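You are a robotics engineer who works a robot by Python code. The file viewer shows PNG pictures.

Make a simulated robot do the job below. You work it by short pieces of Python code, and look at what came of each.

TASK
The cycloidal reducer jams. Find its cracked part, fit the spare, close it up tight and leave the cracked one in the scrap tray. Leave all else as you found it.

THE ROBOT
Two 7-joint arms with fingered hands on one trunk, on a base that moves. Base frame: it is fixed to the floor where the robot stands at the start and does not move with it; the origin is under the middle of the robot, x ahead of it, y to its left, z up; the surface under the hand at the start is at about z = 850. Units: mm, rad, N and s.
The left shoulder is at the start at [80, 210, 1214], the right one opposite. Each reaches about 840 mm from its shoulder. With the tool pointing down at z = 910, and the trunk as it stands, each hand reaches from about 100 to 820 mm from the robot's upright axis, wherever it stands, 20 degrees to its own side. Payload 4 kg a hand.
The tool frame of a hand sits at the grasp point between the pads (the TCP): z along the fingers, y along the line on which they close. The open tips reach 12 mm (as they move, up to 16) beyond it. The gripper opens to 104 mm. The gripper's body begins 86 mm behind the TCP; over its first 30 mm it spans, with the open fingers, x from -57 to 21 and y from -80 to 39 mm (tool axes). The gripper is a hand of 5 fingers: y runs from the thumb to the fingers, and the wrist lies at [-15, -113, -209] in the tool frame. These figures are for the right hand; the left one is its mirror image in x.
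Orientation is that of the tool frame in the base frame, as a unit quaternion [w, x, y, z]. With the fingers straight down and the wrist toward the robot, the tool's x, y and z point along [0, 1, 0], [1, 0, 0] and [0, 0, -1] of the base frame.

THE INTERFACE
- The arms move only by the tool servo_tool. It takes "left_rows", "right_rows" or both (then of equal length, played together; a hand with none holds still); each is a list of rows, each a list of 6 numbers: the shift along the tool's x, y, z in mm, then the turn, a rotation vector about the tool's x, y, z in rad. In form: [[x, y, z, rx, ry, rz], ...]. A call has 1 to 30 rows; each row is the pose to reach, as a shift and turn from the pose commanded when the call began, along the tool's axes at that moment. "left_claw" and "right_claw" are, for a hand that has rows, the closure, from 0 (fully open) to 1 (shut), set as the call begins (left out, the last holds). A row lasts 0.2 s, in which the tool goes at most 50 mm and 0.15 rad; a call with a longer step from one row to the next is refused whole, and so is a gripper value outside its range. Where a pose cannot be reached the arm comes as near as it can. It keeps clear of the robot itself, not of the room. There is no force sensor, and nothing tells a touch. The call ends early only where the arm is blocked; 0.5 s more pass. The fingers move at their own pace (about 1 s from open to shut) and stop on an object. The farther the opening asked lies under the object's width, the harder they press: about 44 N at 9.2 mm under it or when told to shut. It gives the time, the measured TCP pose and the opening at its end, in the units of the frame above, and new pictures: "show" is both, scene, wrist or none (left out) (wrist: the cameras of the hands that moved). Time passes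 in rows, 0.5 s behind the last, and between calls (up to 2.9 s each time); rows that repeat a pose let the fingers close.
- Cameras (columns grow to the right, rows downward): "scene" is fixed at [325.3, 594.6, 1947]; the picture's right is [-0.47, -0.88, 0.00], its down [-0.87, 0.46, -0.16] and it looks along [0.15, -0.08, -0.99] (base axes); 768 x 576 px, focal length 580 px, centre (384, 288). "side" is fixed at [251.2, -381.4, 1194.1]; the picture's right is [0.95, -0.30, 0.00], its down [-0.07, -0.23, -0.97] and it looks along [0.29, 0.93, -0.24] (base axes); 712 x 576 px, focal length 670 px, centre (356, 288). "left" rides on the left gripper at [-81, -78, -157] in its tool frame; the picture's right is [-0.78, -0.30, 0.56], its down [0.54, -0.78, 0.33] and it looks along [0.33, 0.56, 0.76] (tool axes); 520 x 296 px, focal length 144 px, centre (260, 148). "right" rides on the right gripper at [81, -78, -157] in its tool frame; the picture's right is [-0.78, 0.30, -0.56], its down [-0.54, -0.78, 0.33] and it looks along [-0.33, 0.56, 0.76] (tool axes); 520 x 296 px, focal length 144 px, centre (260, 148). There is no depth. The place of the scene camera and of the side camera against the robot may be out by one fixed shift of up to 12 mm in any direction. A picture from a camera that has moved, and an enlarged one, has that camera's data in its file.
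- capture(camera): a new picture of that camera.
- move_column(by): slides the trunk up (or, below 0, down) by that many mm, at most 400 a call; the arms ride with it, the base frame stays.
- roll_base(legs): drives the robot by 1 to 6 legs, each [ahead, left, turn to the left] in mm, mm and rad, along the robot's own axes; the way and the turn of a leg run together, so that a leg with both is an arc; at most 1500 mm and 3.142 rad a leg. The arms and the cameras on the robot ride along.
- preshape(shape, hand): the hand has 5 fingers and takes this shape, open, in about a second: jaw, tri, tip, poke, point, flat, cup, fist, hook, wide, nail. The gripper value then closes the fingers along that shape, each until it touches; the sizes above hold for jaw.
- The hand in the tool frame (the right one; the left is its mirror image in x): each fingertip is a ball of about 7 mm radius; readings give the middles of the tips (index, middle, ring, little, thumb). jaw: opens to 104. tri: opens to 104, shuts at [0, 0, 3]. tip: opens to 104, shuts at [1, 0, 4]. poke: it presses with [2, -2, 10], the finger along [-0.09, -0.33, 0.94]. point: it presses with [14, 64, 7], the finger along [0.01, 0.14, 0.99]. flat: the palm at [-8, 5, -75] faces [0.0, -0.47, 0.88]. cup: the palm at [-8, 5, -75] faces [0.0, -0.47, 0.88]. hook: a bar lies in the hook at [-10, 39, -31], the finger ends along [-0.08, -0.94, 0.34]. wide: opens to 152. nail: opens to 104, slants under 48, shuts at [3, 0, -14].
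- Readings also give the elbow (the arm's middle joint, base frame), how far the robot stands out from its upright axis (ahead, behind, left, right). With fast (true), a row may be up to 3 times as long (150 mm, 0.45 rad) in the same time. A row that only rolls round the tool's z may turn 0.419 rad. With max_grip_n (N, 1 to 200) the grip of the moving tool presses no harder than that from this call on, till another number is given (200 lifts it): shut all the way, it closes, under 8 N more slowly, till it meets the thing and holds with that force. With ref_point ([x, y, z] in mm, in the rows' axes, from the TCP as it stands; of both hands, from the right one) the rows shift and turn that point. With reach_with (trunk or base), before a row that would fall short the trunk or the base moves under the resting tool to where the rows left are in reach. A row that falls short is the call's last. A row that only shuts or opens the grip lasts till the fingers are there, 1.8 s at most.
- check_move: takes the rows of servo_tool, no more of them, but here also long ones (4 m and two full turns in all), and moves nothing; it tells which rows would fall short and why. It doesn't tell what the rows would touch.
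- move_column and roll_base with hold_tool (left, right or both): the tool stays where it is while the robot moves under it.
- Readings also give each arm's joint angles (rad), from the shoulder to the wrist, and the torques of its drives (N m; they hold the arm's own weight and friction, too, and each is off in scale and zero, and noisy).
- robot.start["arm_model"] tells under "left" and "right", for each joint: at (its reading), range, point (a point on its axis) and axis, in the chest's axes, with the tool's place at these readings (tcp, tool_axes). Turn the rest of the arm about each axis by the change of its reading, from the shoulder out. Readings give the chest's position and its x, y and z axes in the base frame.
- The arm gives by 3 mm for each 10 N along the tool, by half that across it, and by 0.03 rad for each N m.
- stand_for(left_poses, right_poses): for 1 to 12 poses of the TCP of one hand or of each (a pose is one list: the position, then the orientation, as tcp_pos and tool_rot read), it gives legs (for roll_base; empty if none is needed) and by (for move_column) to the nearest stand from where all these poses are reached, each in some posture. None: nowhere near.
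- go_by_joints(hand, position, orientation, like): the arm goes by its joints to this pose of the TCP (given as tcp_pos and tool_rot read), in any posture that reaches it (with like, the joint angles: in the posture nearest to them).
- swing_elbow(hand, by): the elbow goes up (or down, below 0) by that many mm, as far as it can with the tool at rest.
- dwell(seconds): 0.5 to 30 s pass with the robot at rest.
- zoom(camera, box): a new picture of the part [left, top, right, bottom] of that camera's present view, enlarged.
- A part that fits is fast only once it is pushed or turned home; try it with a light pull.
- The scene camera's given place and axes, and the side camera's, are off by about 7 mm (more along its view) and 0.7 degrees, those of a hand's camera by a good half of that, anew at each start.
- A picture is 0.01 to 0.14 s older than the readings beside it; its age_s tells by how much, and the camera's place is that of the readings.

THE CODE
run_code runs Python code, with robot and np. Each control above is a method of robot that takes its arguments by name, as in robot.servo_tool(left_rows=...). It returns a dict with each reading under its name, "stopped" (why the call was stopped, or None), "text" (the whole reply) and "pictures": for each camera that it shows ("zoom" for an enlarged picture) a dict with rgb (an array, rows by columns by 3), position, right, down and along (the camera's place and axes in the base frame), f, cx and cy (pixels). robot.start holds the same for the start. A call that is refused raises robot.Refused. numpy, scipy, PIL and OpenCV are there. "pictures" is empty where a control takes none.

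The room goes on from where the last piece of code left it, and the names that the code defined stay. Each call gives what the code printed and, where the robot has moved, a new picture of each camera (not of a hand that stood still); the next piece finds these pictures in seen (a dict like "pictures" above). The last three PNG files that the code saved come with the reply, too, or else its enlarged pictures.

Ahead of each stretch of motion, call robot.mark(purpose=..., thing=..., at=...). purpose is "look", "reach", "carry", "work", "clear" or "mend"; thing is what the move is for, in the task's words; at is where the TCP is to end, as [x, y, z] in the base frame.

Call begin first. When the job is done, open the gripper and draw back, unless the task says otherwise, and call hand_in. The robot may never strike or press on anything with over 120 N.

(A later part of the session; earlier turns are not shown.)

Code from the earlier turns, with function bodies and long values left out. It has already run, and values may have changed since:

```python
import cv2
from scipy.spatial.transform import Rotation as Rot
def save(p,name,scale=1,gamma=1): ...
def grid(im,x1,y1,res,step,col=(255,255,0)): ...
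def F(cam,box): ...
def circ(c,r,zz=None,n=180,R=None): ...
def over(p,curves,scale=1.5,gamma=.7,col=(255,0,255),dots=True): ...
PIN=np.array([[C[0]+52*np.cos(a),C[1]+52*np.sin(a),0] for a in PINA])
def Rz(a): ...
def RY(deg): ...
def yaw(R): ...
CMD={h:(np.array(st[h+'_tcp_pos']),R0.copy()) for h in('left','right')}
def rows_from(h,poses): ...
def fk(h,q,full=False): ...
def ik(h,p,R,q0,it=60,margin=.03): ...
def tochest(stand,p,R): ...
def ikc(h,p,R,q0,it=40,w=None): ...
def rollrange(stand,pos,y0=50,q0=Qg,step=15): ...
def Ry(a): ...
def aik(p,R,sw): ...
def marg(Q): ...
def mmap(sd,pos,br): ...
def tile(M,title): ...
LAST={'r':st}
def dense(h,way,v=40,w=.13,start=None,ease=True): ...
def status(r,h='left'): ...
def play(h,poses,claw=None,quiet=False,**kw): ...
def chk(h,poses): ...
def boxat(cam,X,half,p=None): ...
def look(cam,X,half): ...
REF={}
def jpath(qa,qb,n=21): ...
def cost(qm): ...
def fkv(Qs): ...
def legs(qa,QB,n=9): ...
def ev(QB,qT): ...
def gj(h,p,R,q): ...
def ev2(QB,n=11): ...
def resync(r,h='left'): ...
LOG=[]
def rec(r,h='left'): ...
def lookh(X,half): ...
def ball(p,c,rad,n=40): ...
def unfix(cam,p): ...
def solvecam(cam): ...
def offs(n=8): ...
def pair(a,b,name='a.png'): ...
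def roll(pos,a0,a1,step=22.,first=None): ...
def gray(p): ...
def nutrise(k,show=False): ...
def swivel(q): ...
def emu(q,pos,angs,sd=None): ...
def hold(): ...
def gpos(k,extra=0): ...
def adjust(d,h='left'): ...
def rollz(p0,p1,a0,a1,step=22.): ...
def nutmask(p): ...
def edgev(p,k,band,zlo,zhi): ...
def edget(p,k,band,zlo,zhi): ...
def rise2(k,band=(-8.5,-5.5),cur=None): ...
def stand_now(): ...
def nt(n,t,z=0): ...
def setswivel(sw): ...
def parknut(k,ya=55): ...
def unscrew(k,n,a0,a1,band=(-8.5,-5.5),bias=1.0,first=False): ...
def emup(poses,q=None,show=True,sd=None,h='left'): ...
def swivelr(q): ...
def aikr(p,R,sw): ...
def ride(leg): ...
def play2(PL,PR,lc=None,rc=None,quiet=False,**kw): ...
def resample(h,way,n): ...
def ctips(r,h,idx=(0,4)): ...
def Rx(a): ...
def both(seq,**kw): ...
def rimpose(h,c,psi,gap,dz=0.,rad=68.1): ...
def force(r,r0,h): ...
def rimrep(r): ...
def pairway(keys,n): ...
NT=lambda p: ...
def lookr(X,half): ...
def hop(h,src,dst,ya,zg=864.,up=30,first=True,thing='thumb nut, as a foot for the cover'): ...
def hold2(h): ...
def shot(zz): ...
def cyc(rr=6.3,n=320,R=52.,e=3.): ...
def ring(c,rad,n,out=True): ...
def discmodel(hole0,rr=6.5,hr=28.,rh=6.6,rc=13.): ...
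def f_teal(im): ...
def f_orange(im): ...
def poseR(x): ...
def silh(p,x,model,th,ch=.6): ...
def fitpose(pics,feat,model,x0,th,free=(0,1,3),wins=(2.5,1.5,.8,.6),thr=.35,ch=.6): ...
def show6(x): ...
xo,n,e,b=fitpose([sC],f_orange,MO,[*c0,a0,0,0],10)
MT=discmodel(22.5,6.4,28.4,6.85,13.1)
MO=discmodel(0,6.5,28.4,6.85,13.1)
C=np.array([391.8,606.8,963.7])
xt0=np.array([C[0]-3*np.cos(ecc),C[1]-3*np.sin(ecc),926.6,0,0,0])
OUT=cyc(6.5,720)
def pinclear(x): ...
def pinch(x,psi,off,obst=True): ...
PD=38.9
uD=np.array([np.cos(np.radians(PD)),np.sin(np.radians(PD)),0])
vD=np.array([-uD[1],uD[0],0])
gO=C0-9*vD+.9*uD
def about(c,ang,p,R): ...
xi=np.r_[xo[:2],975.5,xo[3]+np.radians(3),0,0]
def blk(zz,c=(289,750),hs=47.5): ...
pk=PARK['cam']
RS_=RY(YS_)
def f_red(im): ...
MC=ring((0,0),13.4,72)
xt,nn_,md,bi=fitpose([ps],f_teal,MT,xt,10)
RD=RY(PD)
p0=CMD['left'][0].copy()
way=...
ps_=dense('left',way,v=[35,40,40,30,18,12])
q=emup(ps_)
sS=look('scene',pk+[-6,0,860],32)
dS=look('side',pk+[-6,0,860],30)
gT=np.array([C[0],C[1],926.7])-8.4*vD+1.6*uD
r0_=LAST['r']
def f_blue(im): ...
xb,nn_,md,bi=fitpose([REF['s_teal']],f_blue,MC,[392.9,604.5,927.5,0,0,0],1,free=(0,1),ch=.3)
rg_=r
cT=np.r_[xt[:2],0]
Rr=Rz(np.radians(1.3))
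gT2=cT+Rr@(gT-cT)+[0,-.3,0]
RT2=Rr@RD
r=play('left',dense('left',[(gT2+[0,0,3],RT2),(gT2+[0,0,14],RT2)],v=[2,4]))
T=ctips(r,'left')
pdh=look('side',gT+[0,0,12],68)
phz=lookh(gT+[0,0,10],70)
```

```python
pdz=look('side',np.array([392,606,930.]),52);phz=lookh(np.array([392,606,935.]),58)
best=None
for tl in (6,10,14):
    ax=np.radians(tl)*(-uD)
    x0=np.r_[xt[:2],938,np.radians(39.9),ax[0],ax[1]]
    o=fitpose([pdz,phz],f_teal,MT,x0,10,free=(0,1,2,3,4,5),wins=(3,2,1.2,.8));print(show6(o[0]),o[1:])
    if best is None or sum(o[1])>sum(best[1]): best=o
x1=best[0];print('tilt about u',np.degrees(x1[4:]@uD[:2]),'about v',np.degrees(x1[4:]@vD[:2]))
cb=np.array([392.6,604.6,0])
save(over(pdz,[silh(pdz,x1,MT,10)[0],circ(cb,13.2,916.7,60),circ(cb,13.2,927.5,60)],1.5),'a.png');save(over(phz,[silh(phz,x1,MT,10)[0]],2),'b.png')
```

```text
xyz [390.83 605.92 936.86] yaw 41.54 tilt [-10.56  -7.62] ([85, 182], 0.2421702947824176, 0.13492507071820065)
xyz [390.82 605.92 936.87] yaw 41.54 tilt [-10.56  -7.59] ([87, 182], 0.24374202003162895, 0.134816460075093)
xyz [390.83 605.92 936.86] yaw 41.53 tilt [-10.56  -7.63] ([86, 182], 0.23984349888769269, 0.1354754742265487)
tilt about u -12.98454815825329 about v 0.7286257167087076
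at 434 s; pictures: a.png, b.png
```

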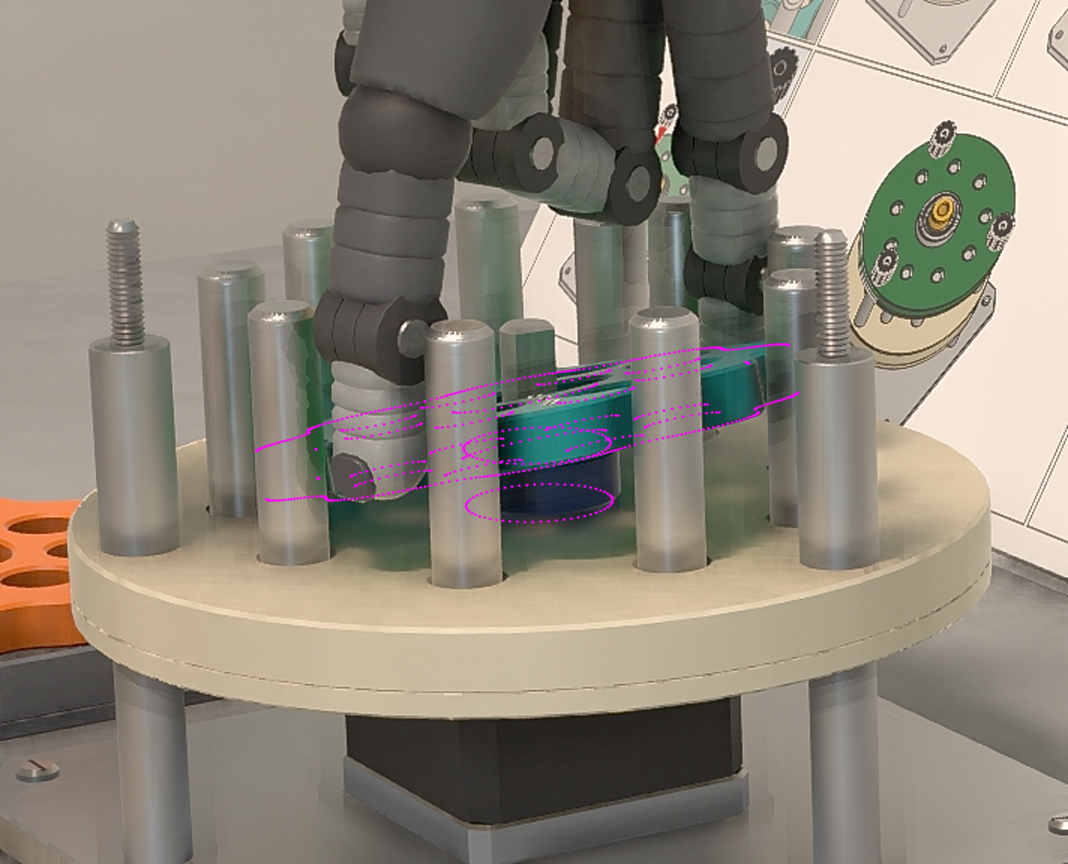

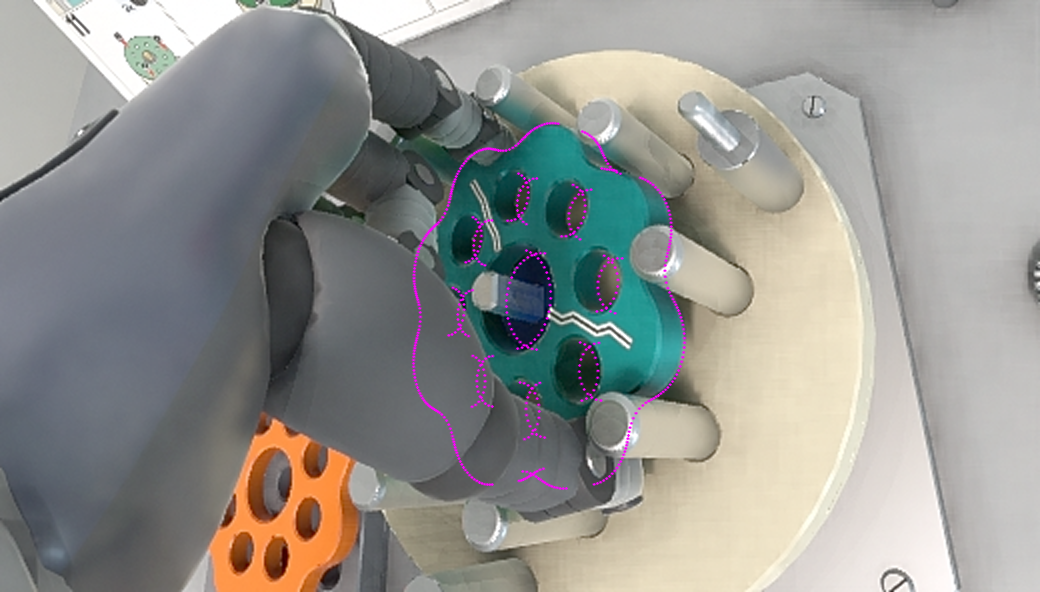

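```python
print(show6(xi))
gT3=gT2-1.6*vD
r=play('left',dense('left',[(gT3+[0,0,15.5],RT2),(gT3+[0,0,22],RT2)],v=[2,3]))
T=ctips(r,'left');print(T,r['left_fingertips'],force(r,rg_,'left'))
def discnow(x0,feat=f_teal,M=MT,name=True):
    pdz=look('side',np.array([x0[0],x0[1],x0[2]-2]),60);phz=lookh(np.array(x0[:3]),60)
    o=fitpose([pdz,phz],feat,M,x0,10,free=(0,1,2,3,4,5),wins=(4,3,2,1.2,.8));x=o[0]
    print(show6(x),o[1:],'tilt u %.1f v %.1f'%(np.degrees(x[4:]@uD[:2]),np.degrees(x[4:]@vD[:2])))
    pins=[circ(p,5,960.7,20) for p in PIN]
    save(over(pdz,[silh(pdz,x,M,10)[0]]+pins,1.5),'a.png');save(over(phz,[silh(phz,x,M,10)[0]],2),'b.png');return x
x2=discnow(x1+[.8,-1,8,0,0,0])
```

```text
xyz [390.6  609.42 975.5 ] yaw -28.37 tilt [0. 0.]
t=437.2 left tcp [400.4 598.1 949.3] yaw 39.9 err [ 1.   -1.75  0.6 ] rot err deg [-0.14 -0.31 -0.25] w 88.0 stopped None
[[432.52 627.44 942.8 ]
 [364.96 569.03 944.5 ]] [[-0.3, 43.1, 5.9], [8.2, -3.3, -58.9], [25.4, -4.0, -65.6], [37.0, -6.7, -70.2], [-1.3, -46.2, 4.2]] [-0.92  2.03  1.02]
xyz [389.68 607.12 942.63] yaw 39.29 tilt [-14.25 -11.42] ([196, 156], 0.21868339570397569, 0.013403639026083877) tilt u -18.3 v 0.1
at 438 s; pictures: scene, left, side, a.png, b.png
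```

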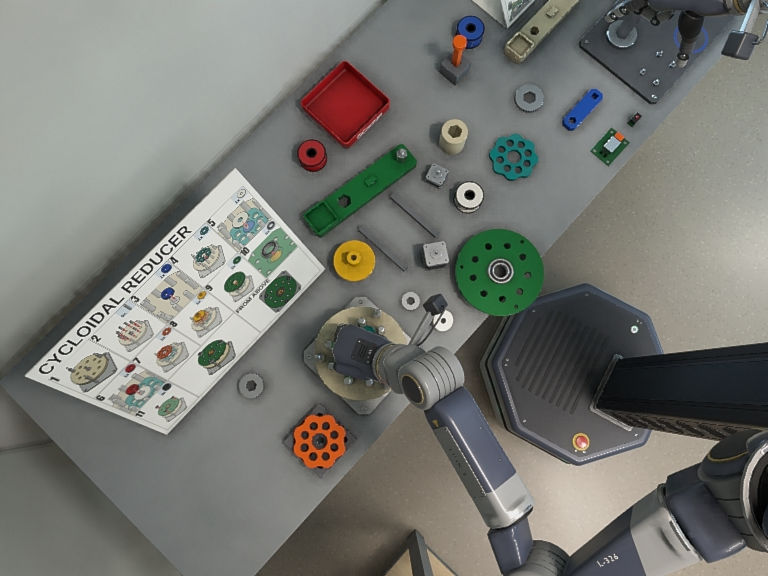

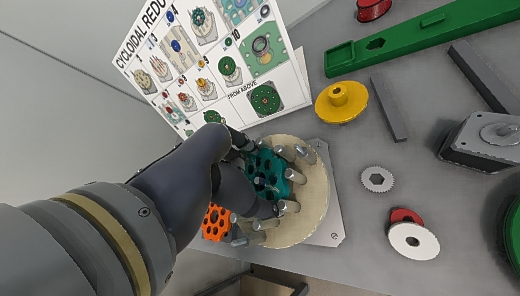

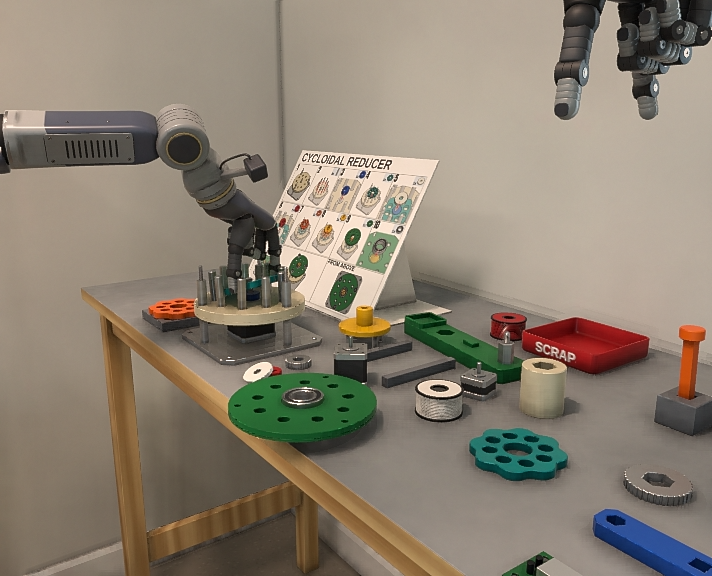

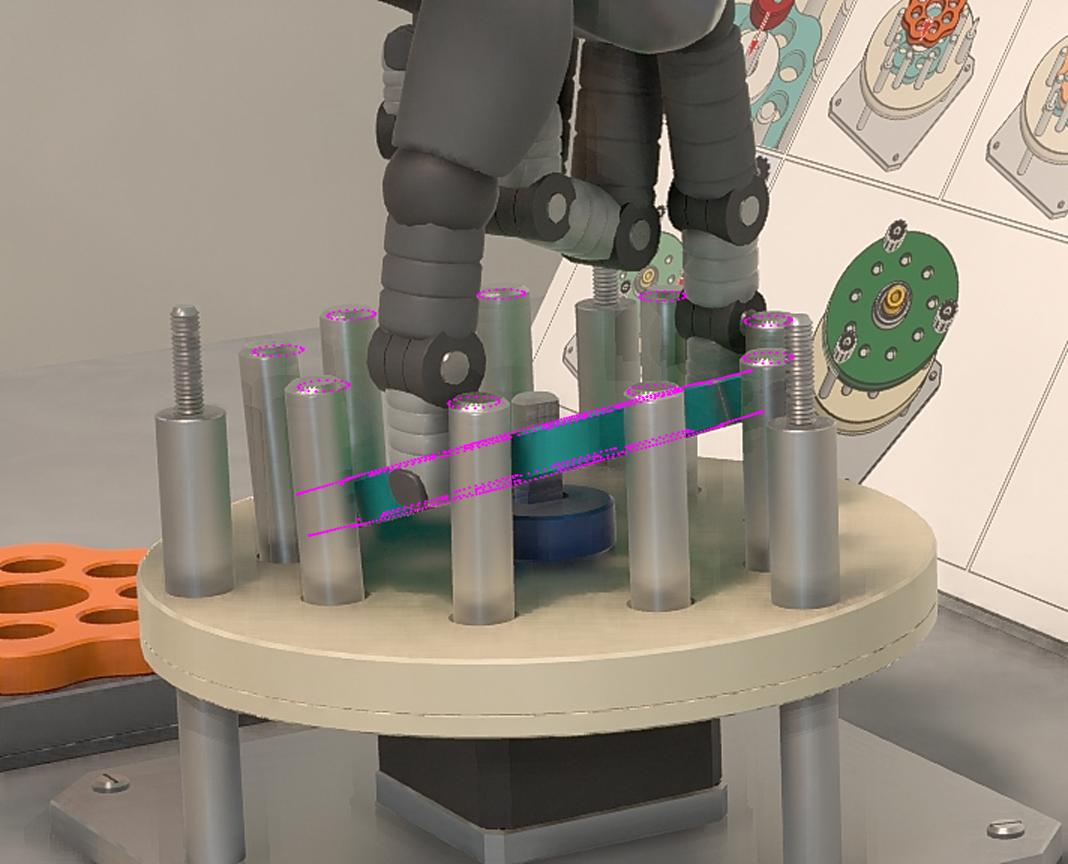

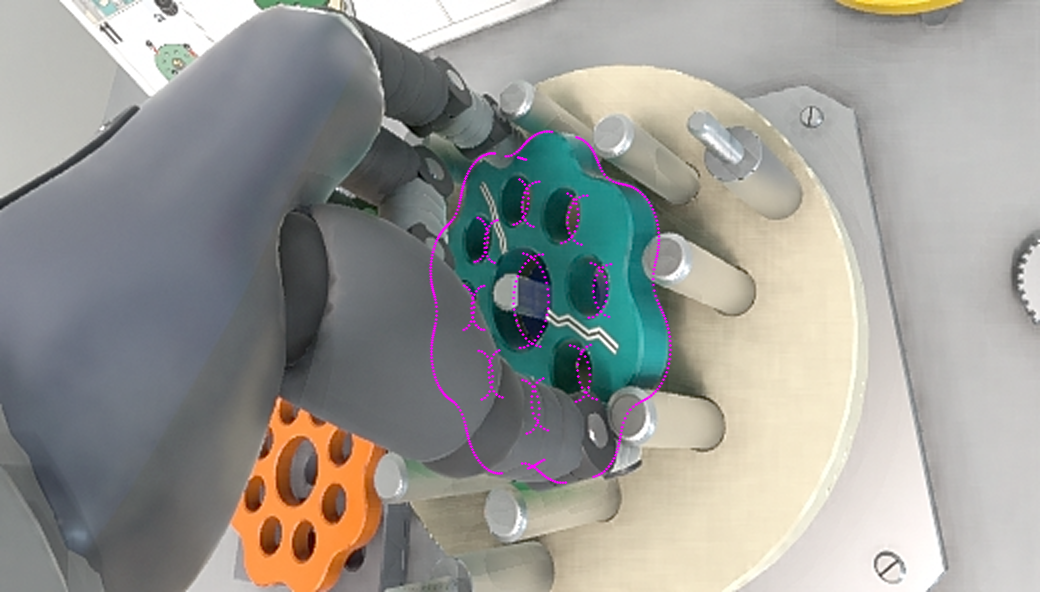

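```python
T=ctips(r,'left')
a_=look('side',T[1]+[0,0,6],20);b_=look('side',T[0]+[0,0,6],20);c_=lookh(T[1],20);d_=lookh(T[0],24)
f=lambda p,t:over(p,[ball(p,t,7)],1.,gamma=.55)
pair(f(a_,T[1]),f(b_,T[0]),'a.png');pair(cv2.resize(f(c_,T[1]),None,fx=1.7,fy=1.7),cv2.resize(f(d_,T[0]),None,fx=1.7,fy=1.7),'b.png')
s_=look('scene',np.array([392,606,945.]),62);save(over(s_,[ball(s_,t,7) for t in T]+[circ(p,5,960.7,20) for p in PIN]+[silh(s_,x2,MT,10)[0]],1.4,gamma=.6),'c.png')
```

```text
at 442 s; pictures: a.png, b.png, c.png
```

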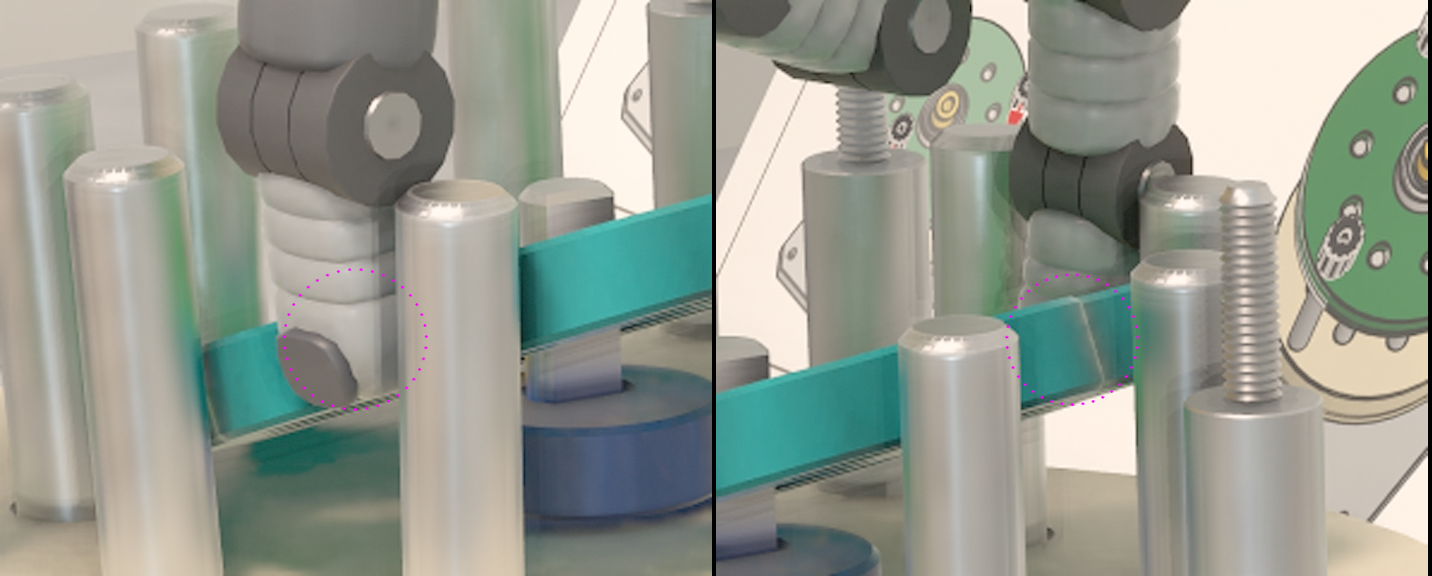

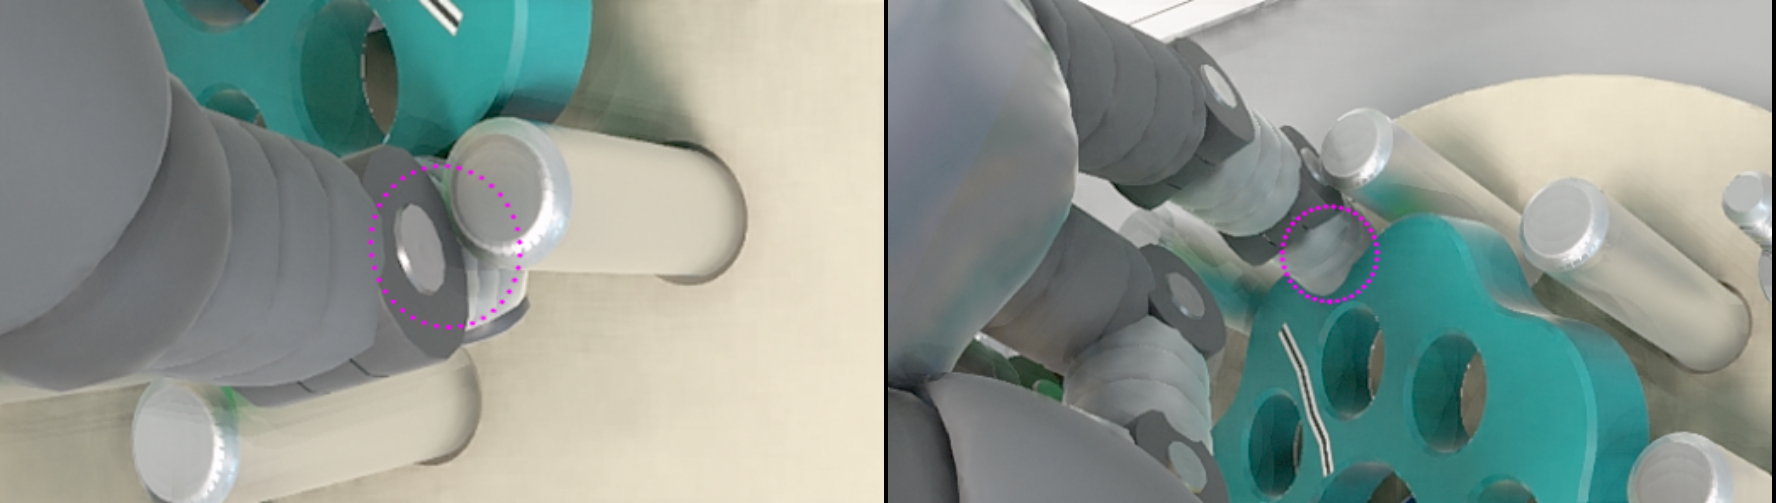

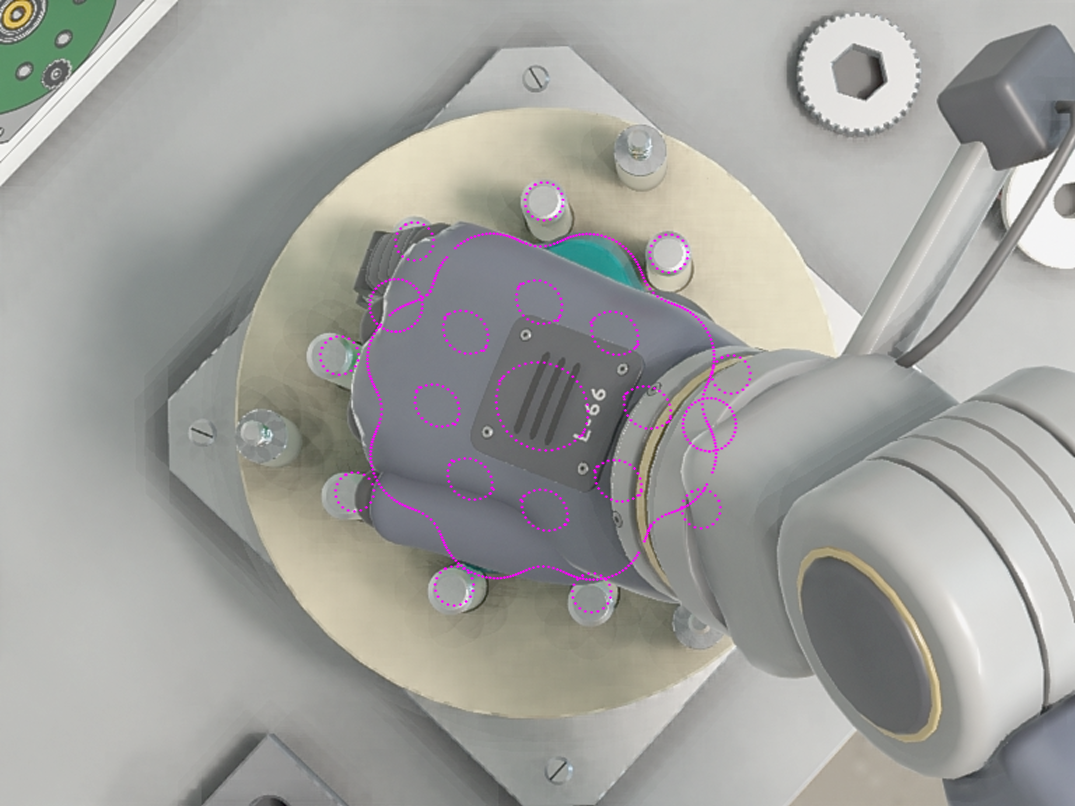

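```python
gT4=gT3-1.2*vD-1.0*uD
r=play('left',dense('left',[(gT4+[0,0,26],RT2),(gT4+[0,0,34],RT2)],v=[3,4]))
T=ctips(r,'left');print(T,r['left_fingertips'],force(r,rg_,'left'))
x3=discnow(x2+[0,-1,11,0,0,0])
```

```text
t=444.9 left tcp [401.  598.8 960. ] yaw 40.0 err [ 1.62  0.52 -0.7 ] rot err deg [-0.1  -0.21 -0.15] w 75.5 stopped None
[[431.07 624.93 955.7 ]
 [366.81 570.36 957.  ]] [[-0.1, 41.4, 5.0], [8.2, -3.3, -58.9], [25.4, -4.0, -65.6], [37.0, -6.7, -70.2], [-0.3, -42.9, 3.7]] [-1.63 -0.74  2.06]
xyz [387.41 606.9  954.75] yaw 28.64 tilt [-15.37 -15.  ] ([86, 35], 0.14364649250354494, -0.01476303844605284) tilt u -21.4 v -2.0
at 445 s; pictures: scene, left, side, a.png, b.png
```

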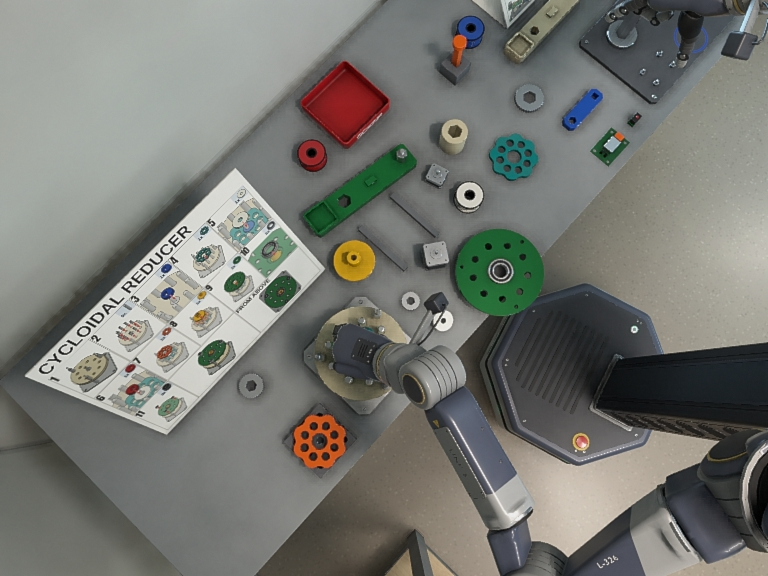

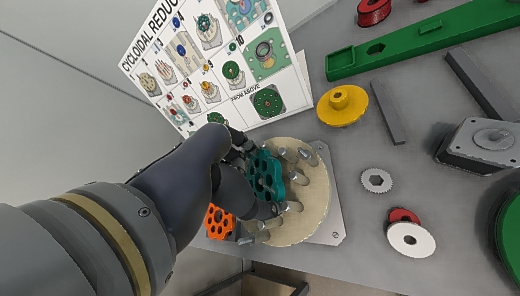

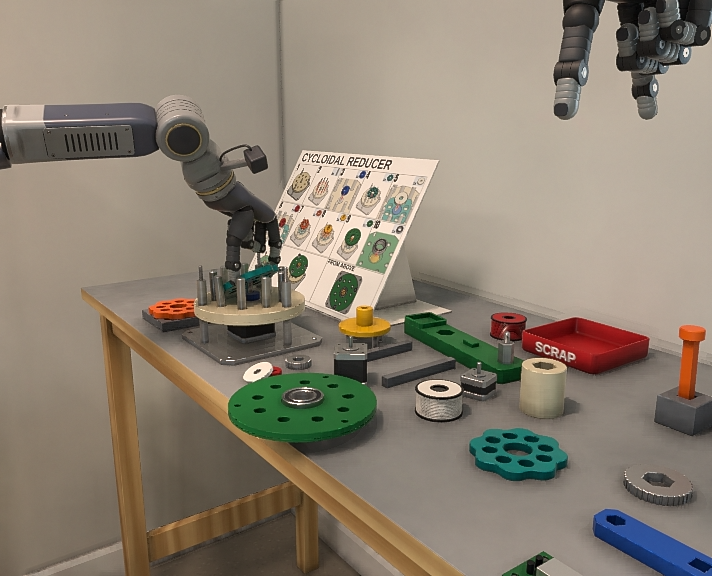

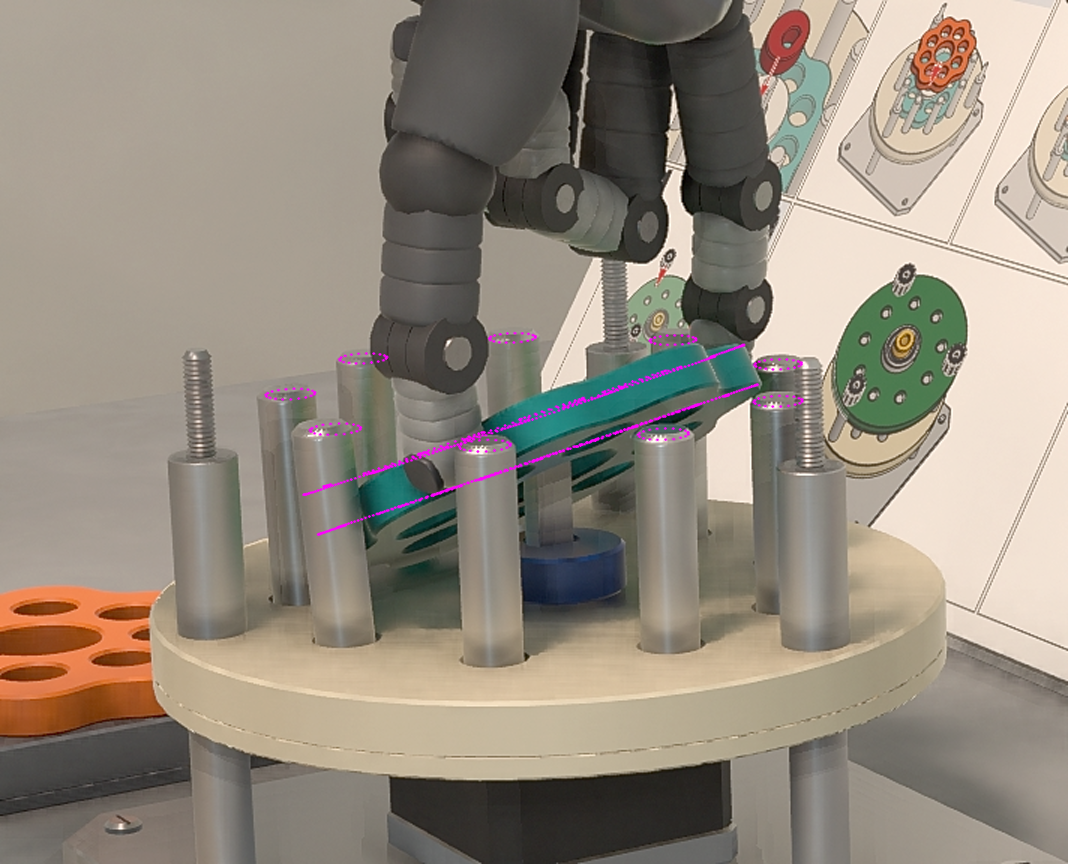

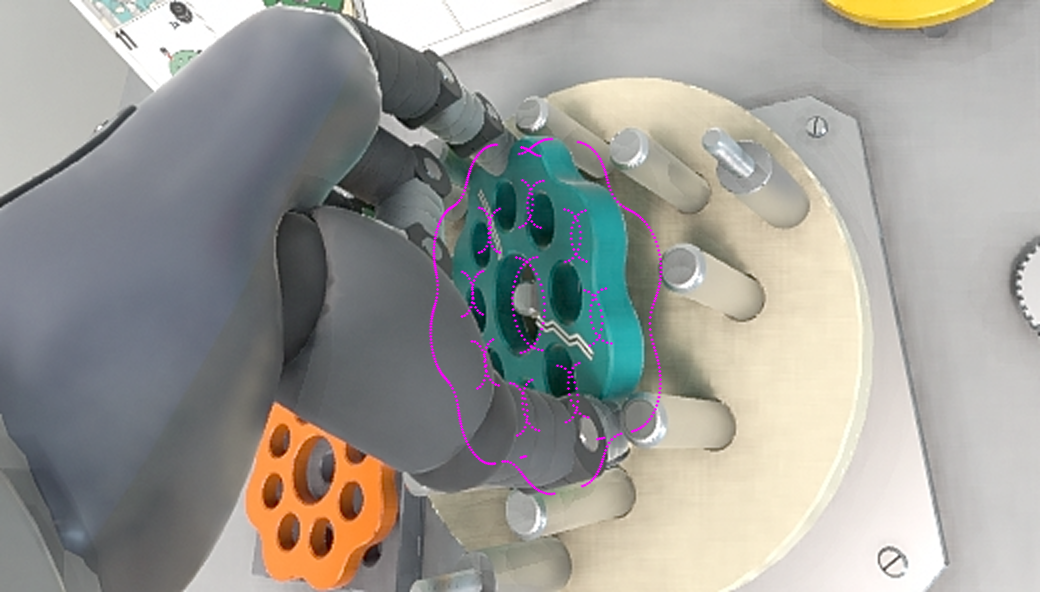

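```python
pdz=look('side',np.array([392,606,945.]),60);phz=lookh(np.array([392,606,950.]),58)
best=None
for tl in (26,30,34,38):
  for dz in (-2,1):
    ax=np.radians(tl)*(-uD)
    x0=np.r_[388.5,608.5,951+dz,np.radians(39.5),ax[0],ax[1]]
    o=fitpose([pdz,phz],f_teal,MT,x0,10,free=(0,1,2,3,4,5),wins=(3,2,1.2,.8));print(show6(o[0]),o[1:])
    if best is None or sum(o[1])>sum(best[1]): best=o
x3=best[0];print('tilt about u',np.degrees(x3[4:]@uD[:2]),'about v',np.degrees(x3[4:]@vD[:2]))
def discpts(x,M=None):
    R=poseR(x);return np.vstack([np.c_[OUT[0],np.full(len(OUT[0]),zz)]@R.T+x[:3] for zz in (0,-5,-10)])
def report(x,T):
    P_=discpts(x);print('lowest',P_[:,2].min().round(1))
    for p,a in zip(PIN,8.88+40*np.arange(9)):
        m=P_[:,2]<960.7
        if m.any():
            d=np.linalg.norm(P_[m,:2]-p[:2],axis=1);print(int(a),round(d.min()-6,1),round(P_[m][d.argmin(),2]),end=' | ')
    L=(T-x[:3])@poseR(x);print('\ntips in disc: r',np.linalg.norm(L[:,:2],axis=1),'ang',np.degrees(np.arctan2(L[:,1],L[:,0])),'z',L[:,2])
report(x3,T);print(np.linalg.norm(OUT[0],axis=1).min(),np.linalg.norm(OUT[0],axis=1).max())
save(over(pdz,[silh(pdz,x3,MT,10)[0]]+[circ(p,5,960.7,20) for p in PIN],1.5,gamma=.55),'a.png');save(over(phz,[silh(phz,x3,MT,10)[0]]+[ball(phz,t,7) for t in T],2,gamma=.55),'b.png')
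```

```text
xyz [386.63 611.71 947.51] yaw 42.09 tilt [-22.86 -15.73] ([112, 158], 0.280749197855548, 0.07057097303740316)
xyz [387.59 611.7  948.57] yaw 40.04 tilt [-22.15 -17.75] ([86, 135], 0.18003630510977683, 0.052705734289066226)
xyz [387.23 609.34 950.2 ] yaw 40.66 tilt [-24.38 -18.64] ([99, 180], 0.1848415616249345, -0.003023243900544746)
xyz [387.23 609.33 950.2 ] yaw 40.65 tilt [-24.38 -18.65] ([100, 180], 0.18607186085029645, 0.0015242357388421468)
xyz [388.24 611.15 946.54] yaw 38.99 tilt [-23.91 -21.28] ([101, 162], 0.23752078323316017, 0.030910190220928686)
xyz [387.23 609.33 950.2 ] yaw 40.66 tilt [-24.38 -18.65] ([100, 180], 0.18592596082839574, 0.001632765544246193)
xyz [388.05 606.98 948.35] yaw 42.88 tilt [-30.03 -21.57] ([99, 115], 0.2881756334459682, -0.06702481077139734)
xyz [390.52 609.64 953.63] yaw 39.77 tilt [-30.45 -23.75] ([129, 50], 0.23912862574507887, -0.003316611781385967)
tilt about u -30.687800430851006 about v 0.7946828800790207
lowest 916.9
8 2.6 955 | 48 -0.9 948 | 88 -0.8 931 | 128 -0.3 926 | 168 -2.5 932 | 208 -4.2 949 | 248 -0.1 956 | 288 17.5 961 | 328 9.9 961 | 
tips in disc: r [46.78 44.37] ang [ -22.01 -157.3 ] z [-2.54 -3.62]
42.49999999999999 48.50000000000001
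at 448 s; pictures: a.png, b.png
```

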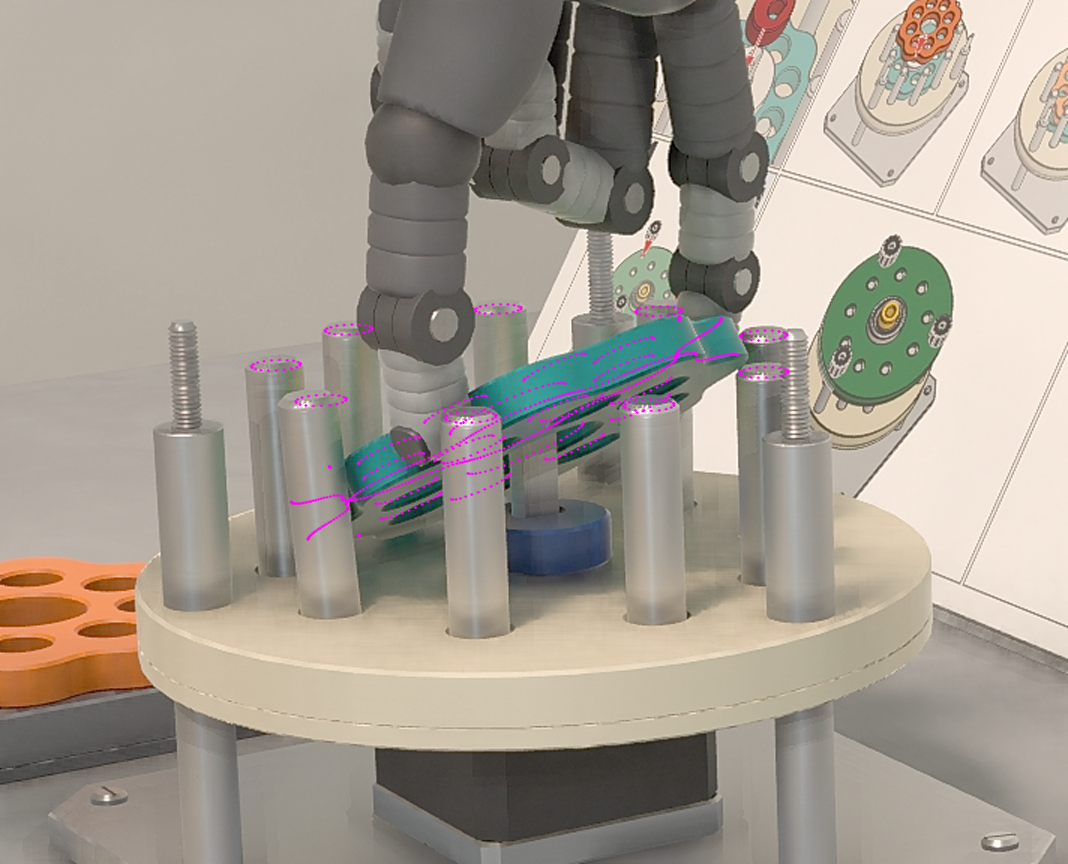

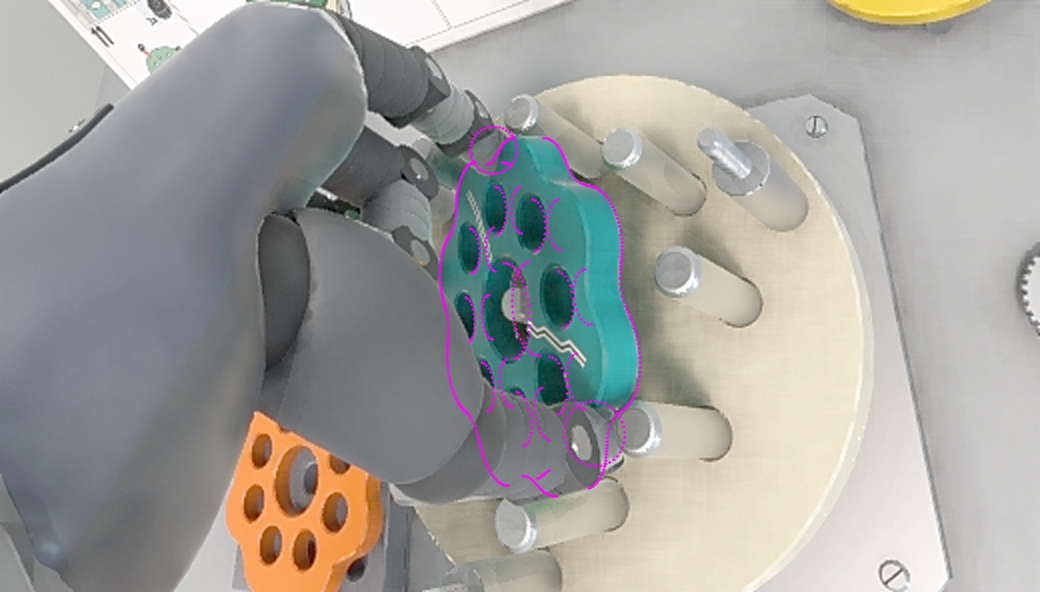

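```python
g5=gT4+1.2*uD
r=play('left',dense('left',[(g5-1.0*vD+[0,0,40],RT2),(g5-4*vD+[0,0,46],RT2),(g5-6*vD+[0,0,54],RT2)],v=[3,3.5,4]))
T=ctips(r,'left');print(T,r['left_fingertips'],force(r,rg_,'left'))
def refit(xp,Tp,Tn,tilts=(-6,0,6,12,18)):
    """refit a disc that swings about the pinch line"""
    c0=Tp.mean(0);c1=Tn.mean(0);best=None
    pdz=look('side',c1+[0,0,-12],66);phz=lookh(c1+10*vD+[0,0,-8],62)
    for tl in tilts:
        Q=Rot.from_rotvec(-np.radians(tl)*uD).as_matrix();Rn=Q@poseR(xp);nz=Rn[:,2];ax=np.cross([0,0,1],nz);ax=ax/(np.linalg.norm(ax)+1e-9)*np.arccos(nz[2])
        Ry_=Rot.from_rotvec(ax).as_matrix().T@Rn
        x0=np.r_[c1+Q@(xp[:3]-c0),np.arctan2(Ry_[1,0],Ry_[0,0]),ax[:2]]
        o=fitpose([pdz,phz],f_teal,MT,x0,10,free=(0,1,2,3,4,5),wins=(3,2,1.2,.8))
        if best is None or sum(o[1])>sum(best[1]): best=o
    x=best[0];print(show6(x),best[1:],'tilt u %.1f v %.1f'%(np.degrees(x[4:]@uD[:2]),np.degrees(x[4:]@vD[:2])));report(x,Tn)
    save(over(pdz,[silh(pdz,x,MT,10)[0]]+[circ(p,5,960.7,20) for p in PIN],1.5,gamma=.6),'a.png');save(over(phz,[silh(phz,x,MT,10)[0]],2,gamma=.6),'b.png');return x
Tp=np.array([[431.07,624.93,955.7],[366.81,570.36,957.]])
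x4=refit(x3,Tp,T);Tp=T
```

```text
t=451.4 left tcp [403.8 594.4 980.2] yaw 40.0 err [-0.28  0.03 -0.5 ] rot err deg [-0.1  -0.21 -0.15] w 75.2 stopped None
[[436.45 619.89 975.8 ]
 [371.51 566.45 977.  ]] [[-1.4, 41.2, 4.9], [8.2, -3.3, -58.9], [25.4, -4.0, -65.6], [37.0, -6.7, -70.2], [-0.3, -42.9, 3.7]] [ 0.02 -0.93  1.47]
xyz [392.11 606.31 965.84] yaw 40.39 tilt [-26.13 -20.32] ([153, 199], 0.22634502322521166, 0.0714305943299294) tilt u -33.1 v 0.6
lowest 931.0
8 8.5 961 | 48 -0.3 961 | 88 3.7 945 | 128 6.0 939 | 168 4.0 946 | 208 1.8 961 | 248 10.2 961 | 288 43.2 961 | 328 41.0 961 | 
tips in disc: r [47.43 46.22] ang [ -26.47 -154.29] z [-0.67 -0.93]
at 452 s; pictures: scene, left, side, a.png, b.png
```

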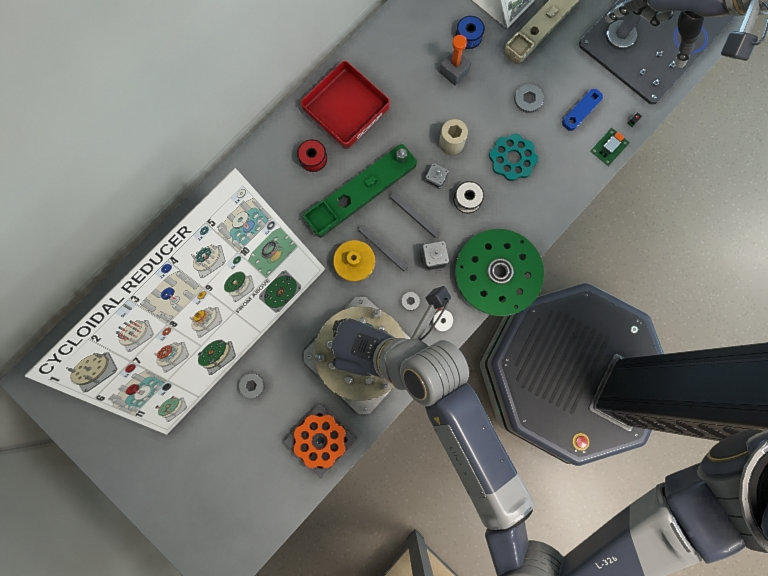

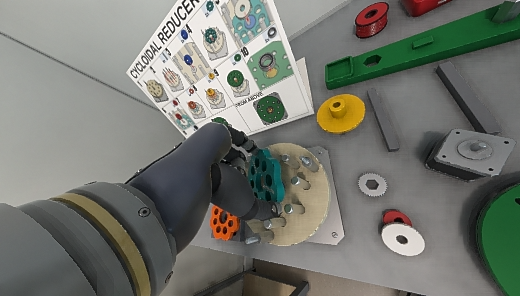

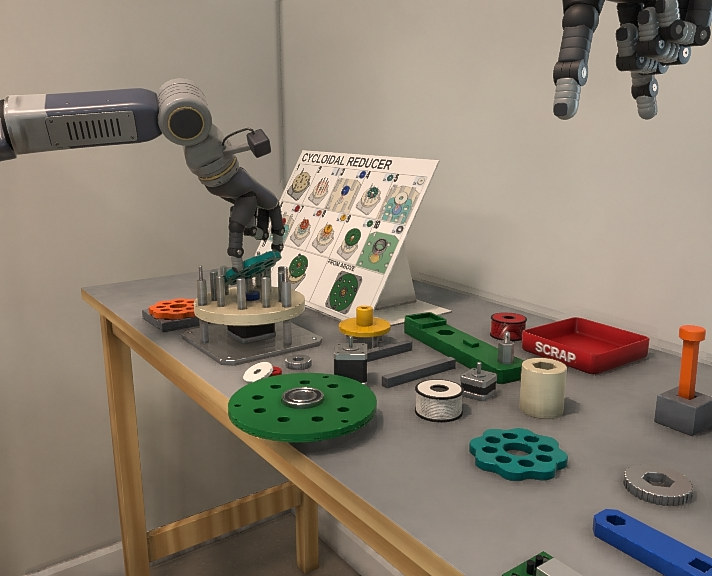

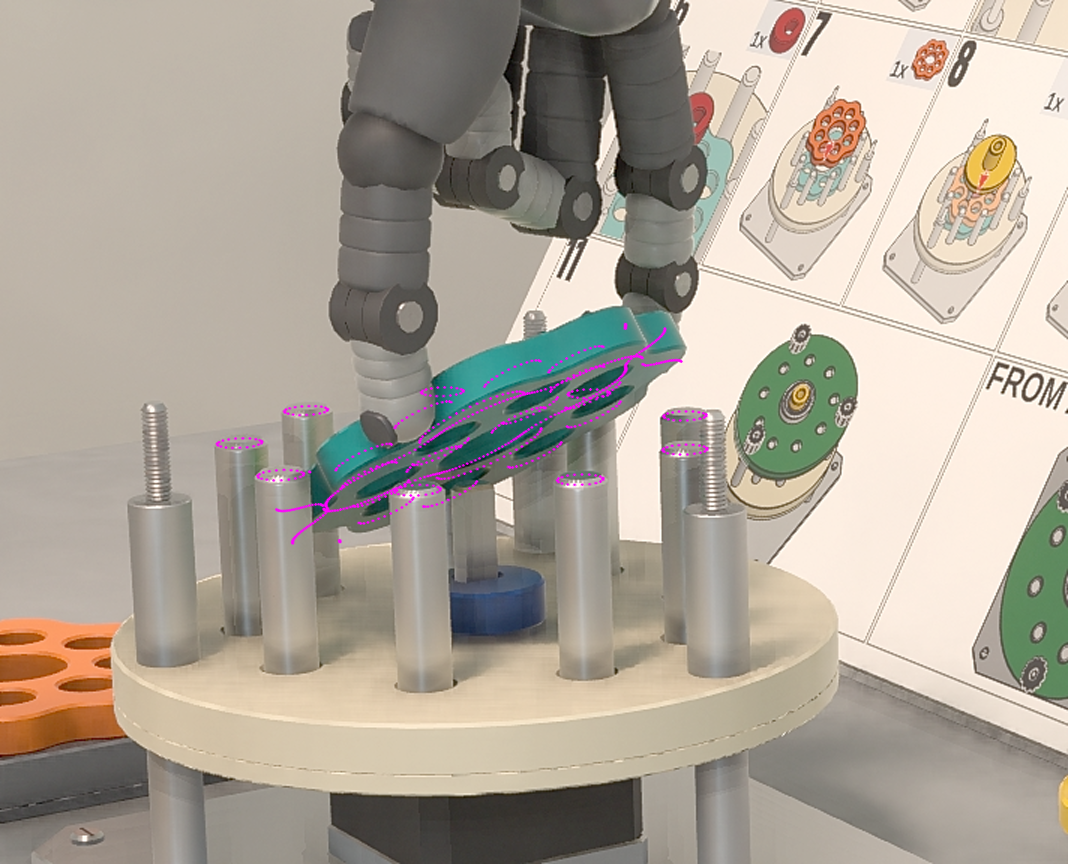

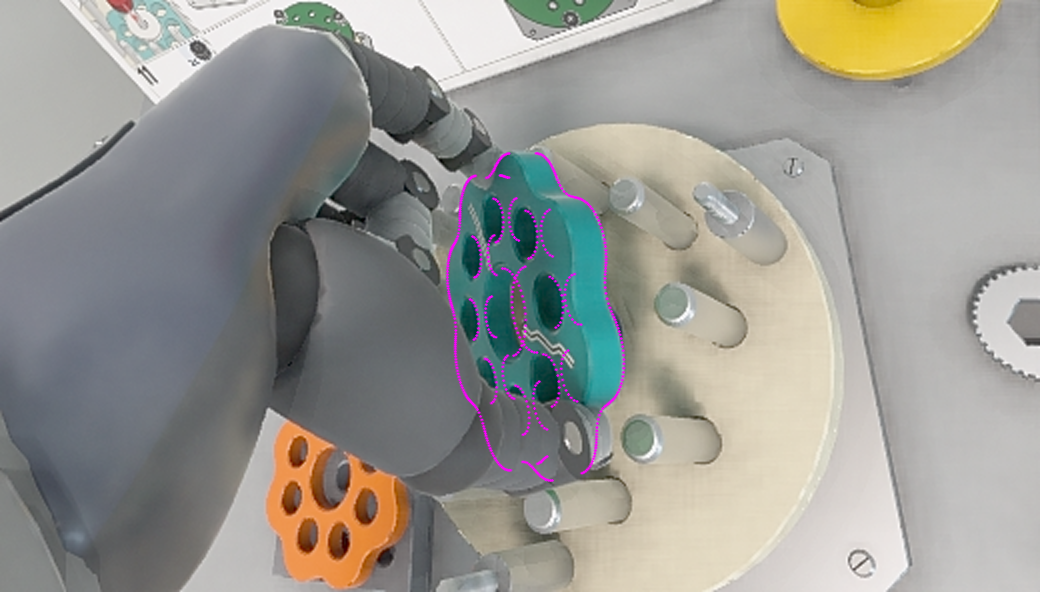

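```python
x5=refit(x4,Tp,Tp,tilts=(0,3))
so=look('scene',np.array([292,747,877.]),58);xo_p,nn_,md,bi=fitpose([so],f_orange,MO,[292,747,877,xo[3]+np.radians(3-21.9),0,0],10,wins=(4,2.5,1.5,.8,.6));print('orange',show6(xo_p),nn_,md,bi)
v20=np.array([-np.sin(np.radians(20)),np.cos(np.radians(20))]);u20=np.array([v20[1],-v20[0]]);print((xo_p[:2]-[296,736])@u20,(xo_p[:2]-[296,736])@v20)
st_=look('scene',np.array([836,405,870.]),95);dt_=look('side',np.array([836,405,870.]),95)
pair(over(st_,[np.array([836,405,880.])],1.),over(dt_,[np.array([836,405,880.])],1.),'c.png')
print(len(LOG),type(LOG))
```

```text
xyz [392.09 606.26 965.71] yaw 40.45 tilt [-26.07 -20.34] ([151, 199], 0.21617822633624556, 0.05667323570466704) tilt u -33.1 v 0.5
lowest 930.9
8 8.2 961 | 48 -0.3 961 | 88 3.7 945 | 128 6.0 939 | 168 4.0 946 | 208 1.5 961 | 248 10.1 961 | 288 43.2 961 | 328 40.7 961 | 
tips in disc: r [47.49 46.21] ang [ -26.55 -154.26] z [-0.57 -0.76]
orange xyz [291.22 747.52 877.  ] yaw -50.51 tilt [0. 0.] [473] 0.2276619305273203 -0.0005493050451567434
-0.5534146704564042 12.462270501908911
0 <class 'list'>
at 456 s; pictures: a.png, b.png, c.png
```

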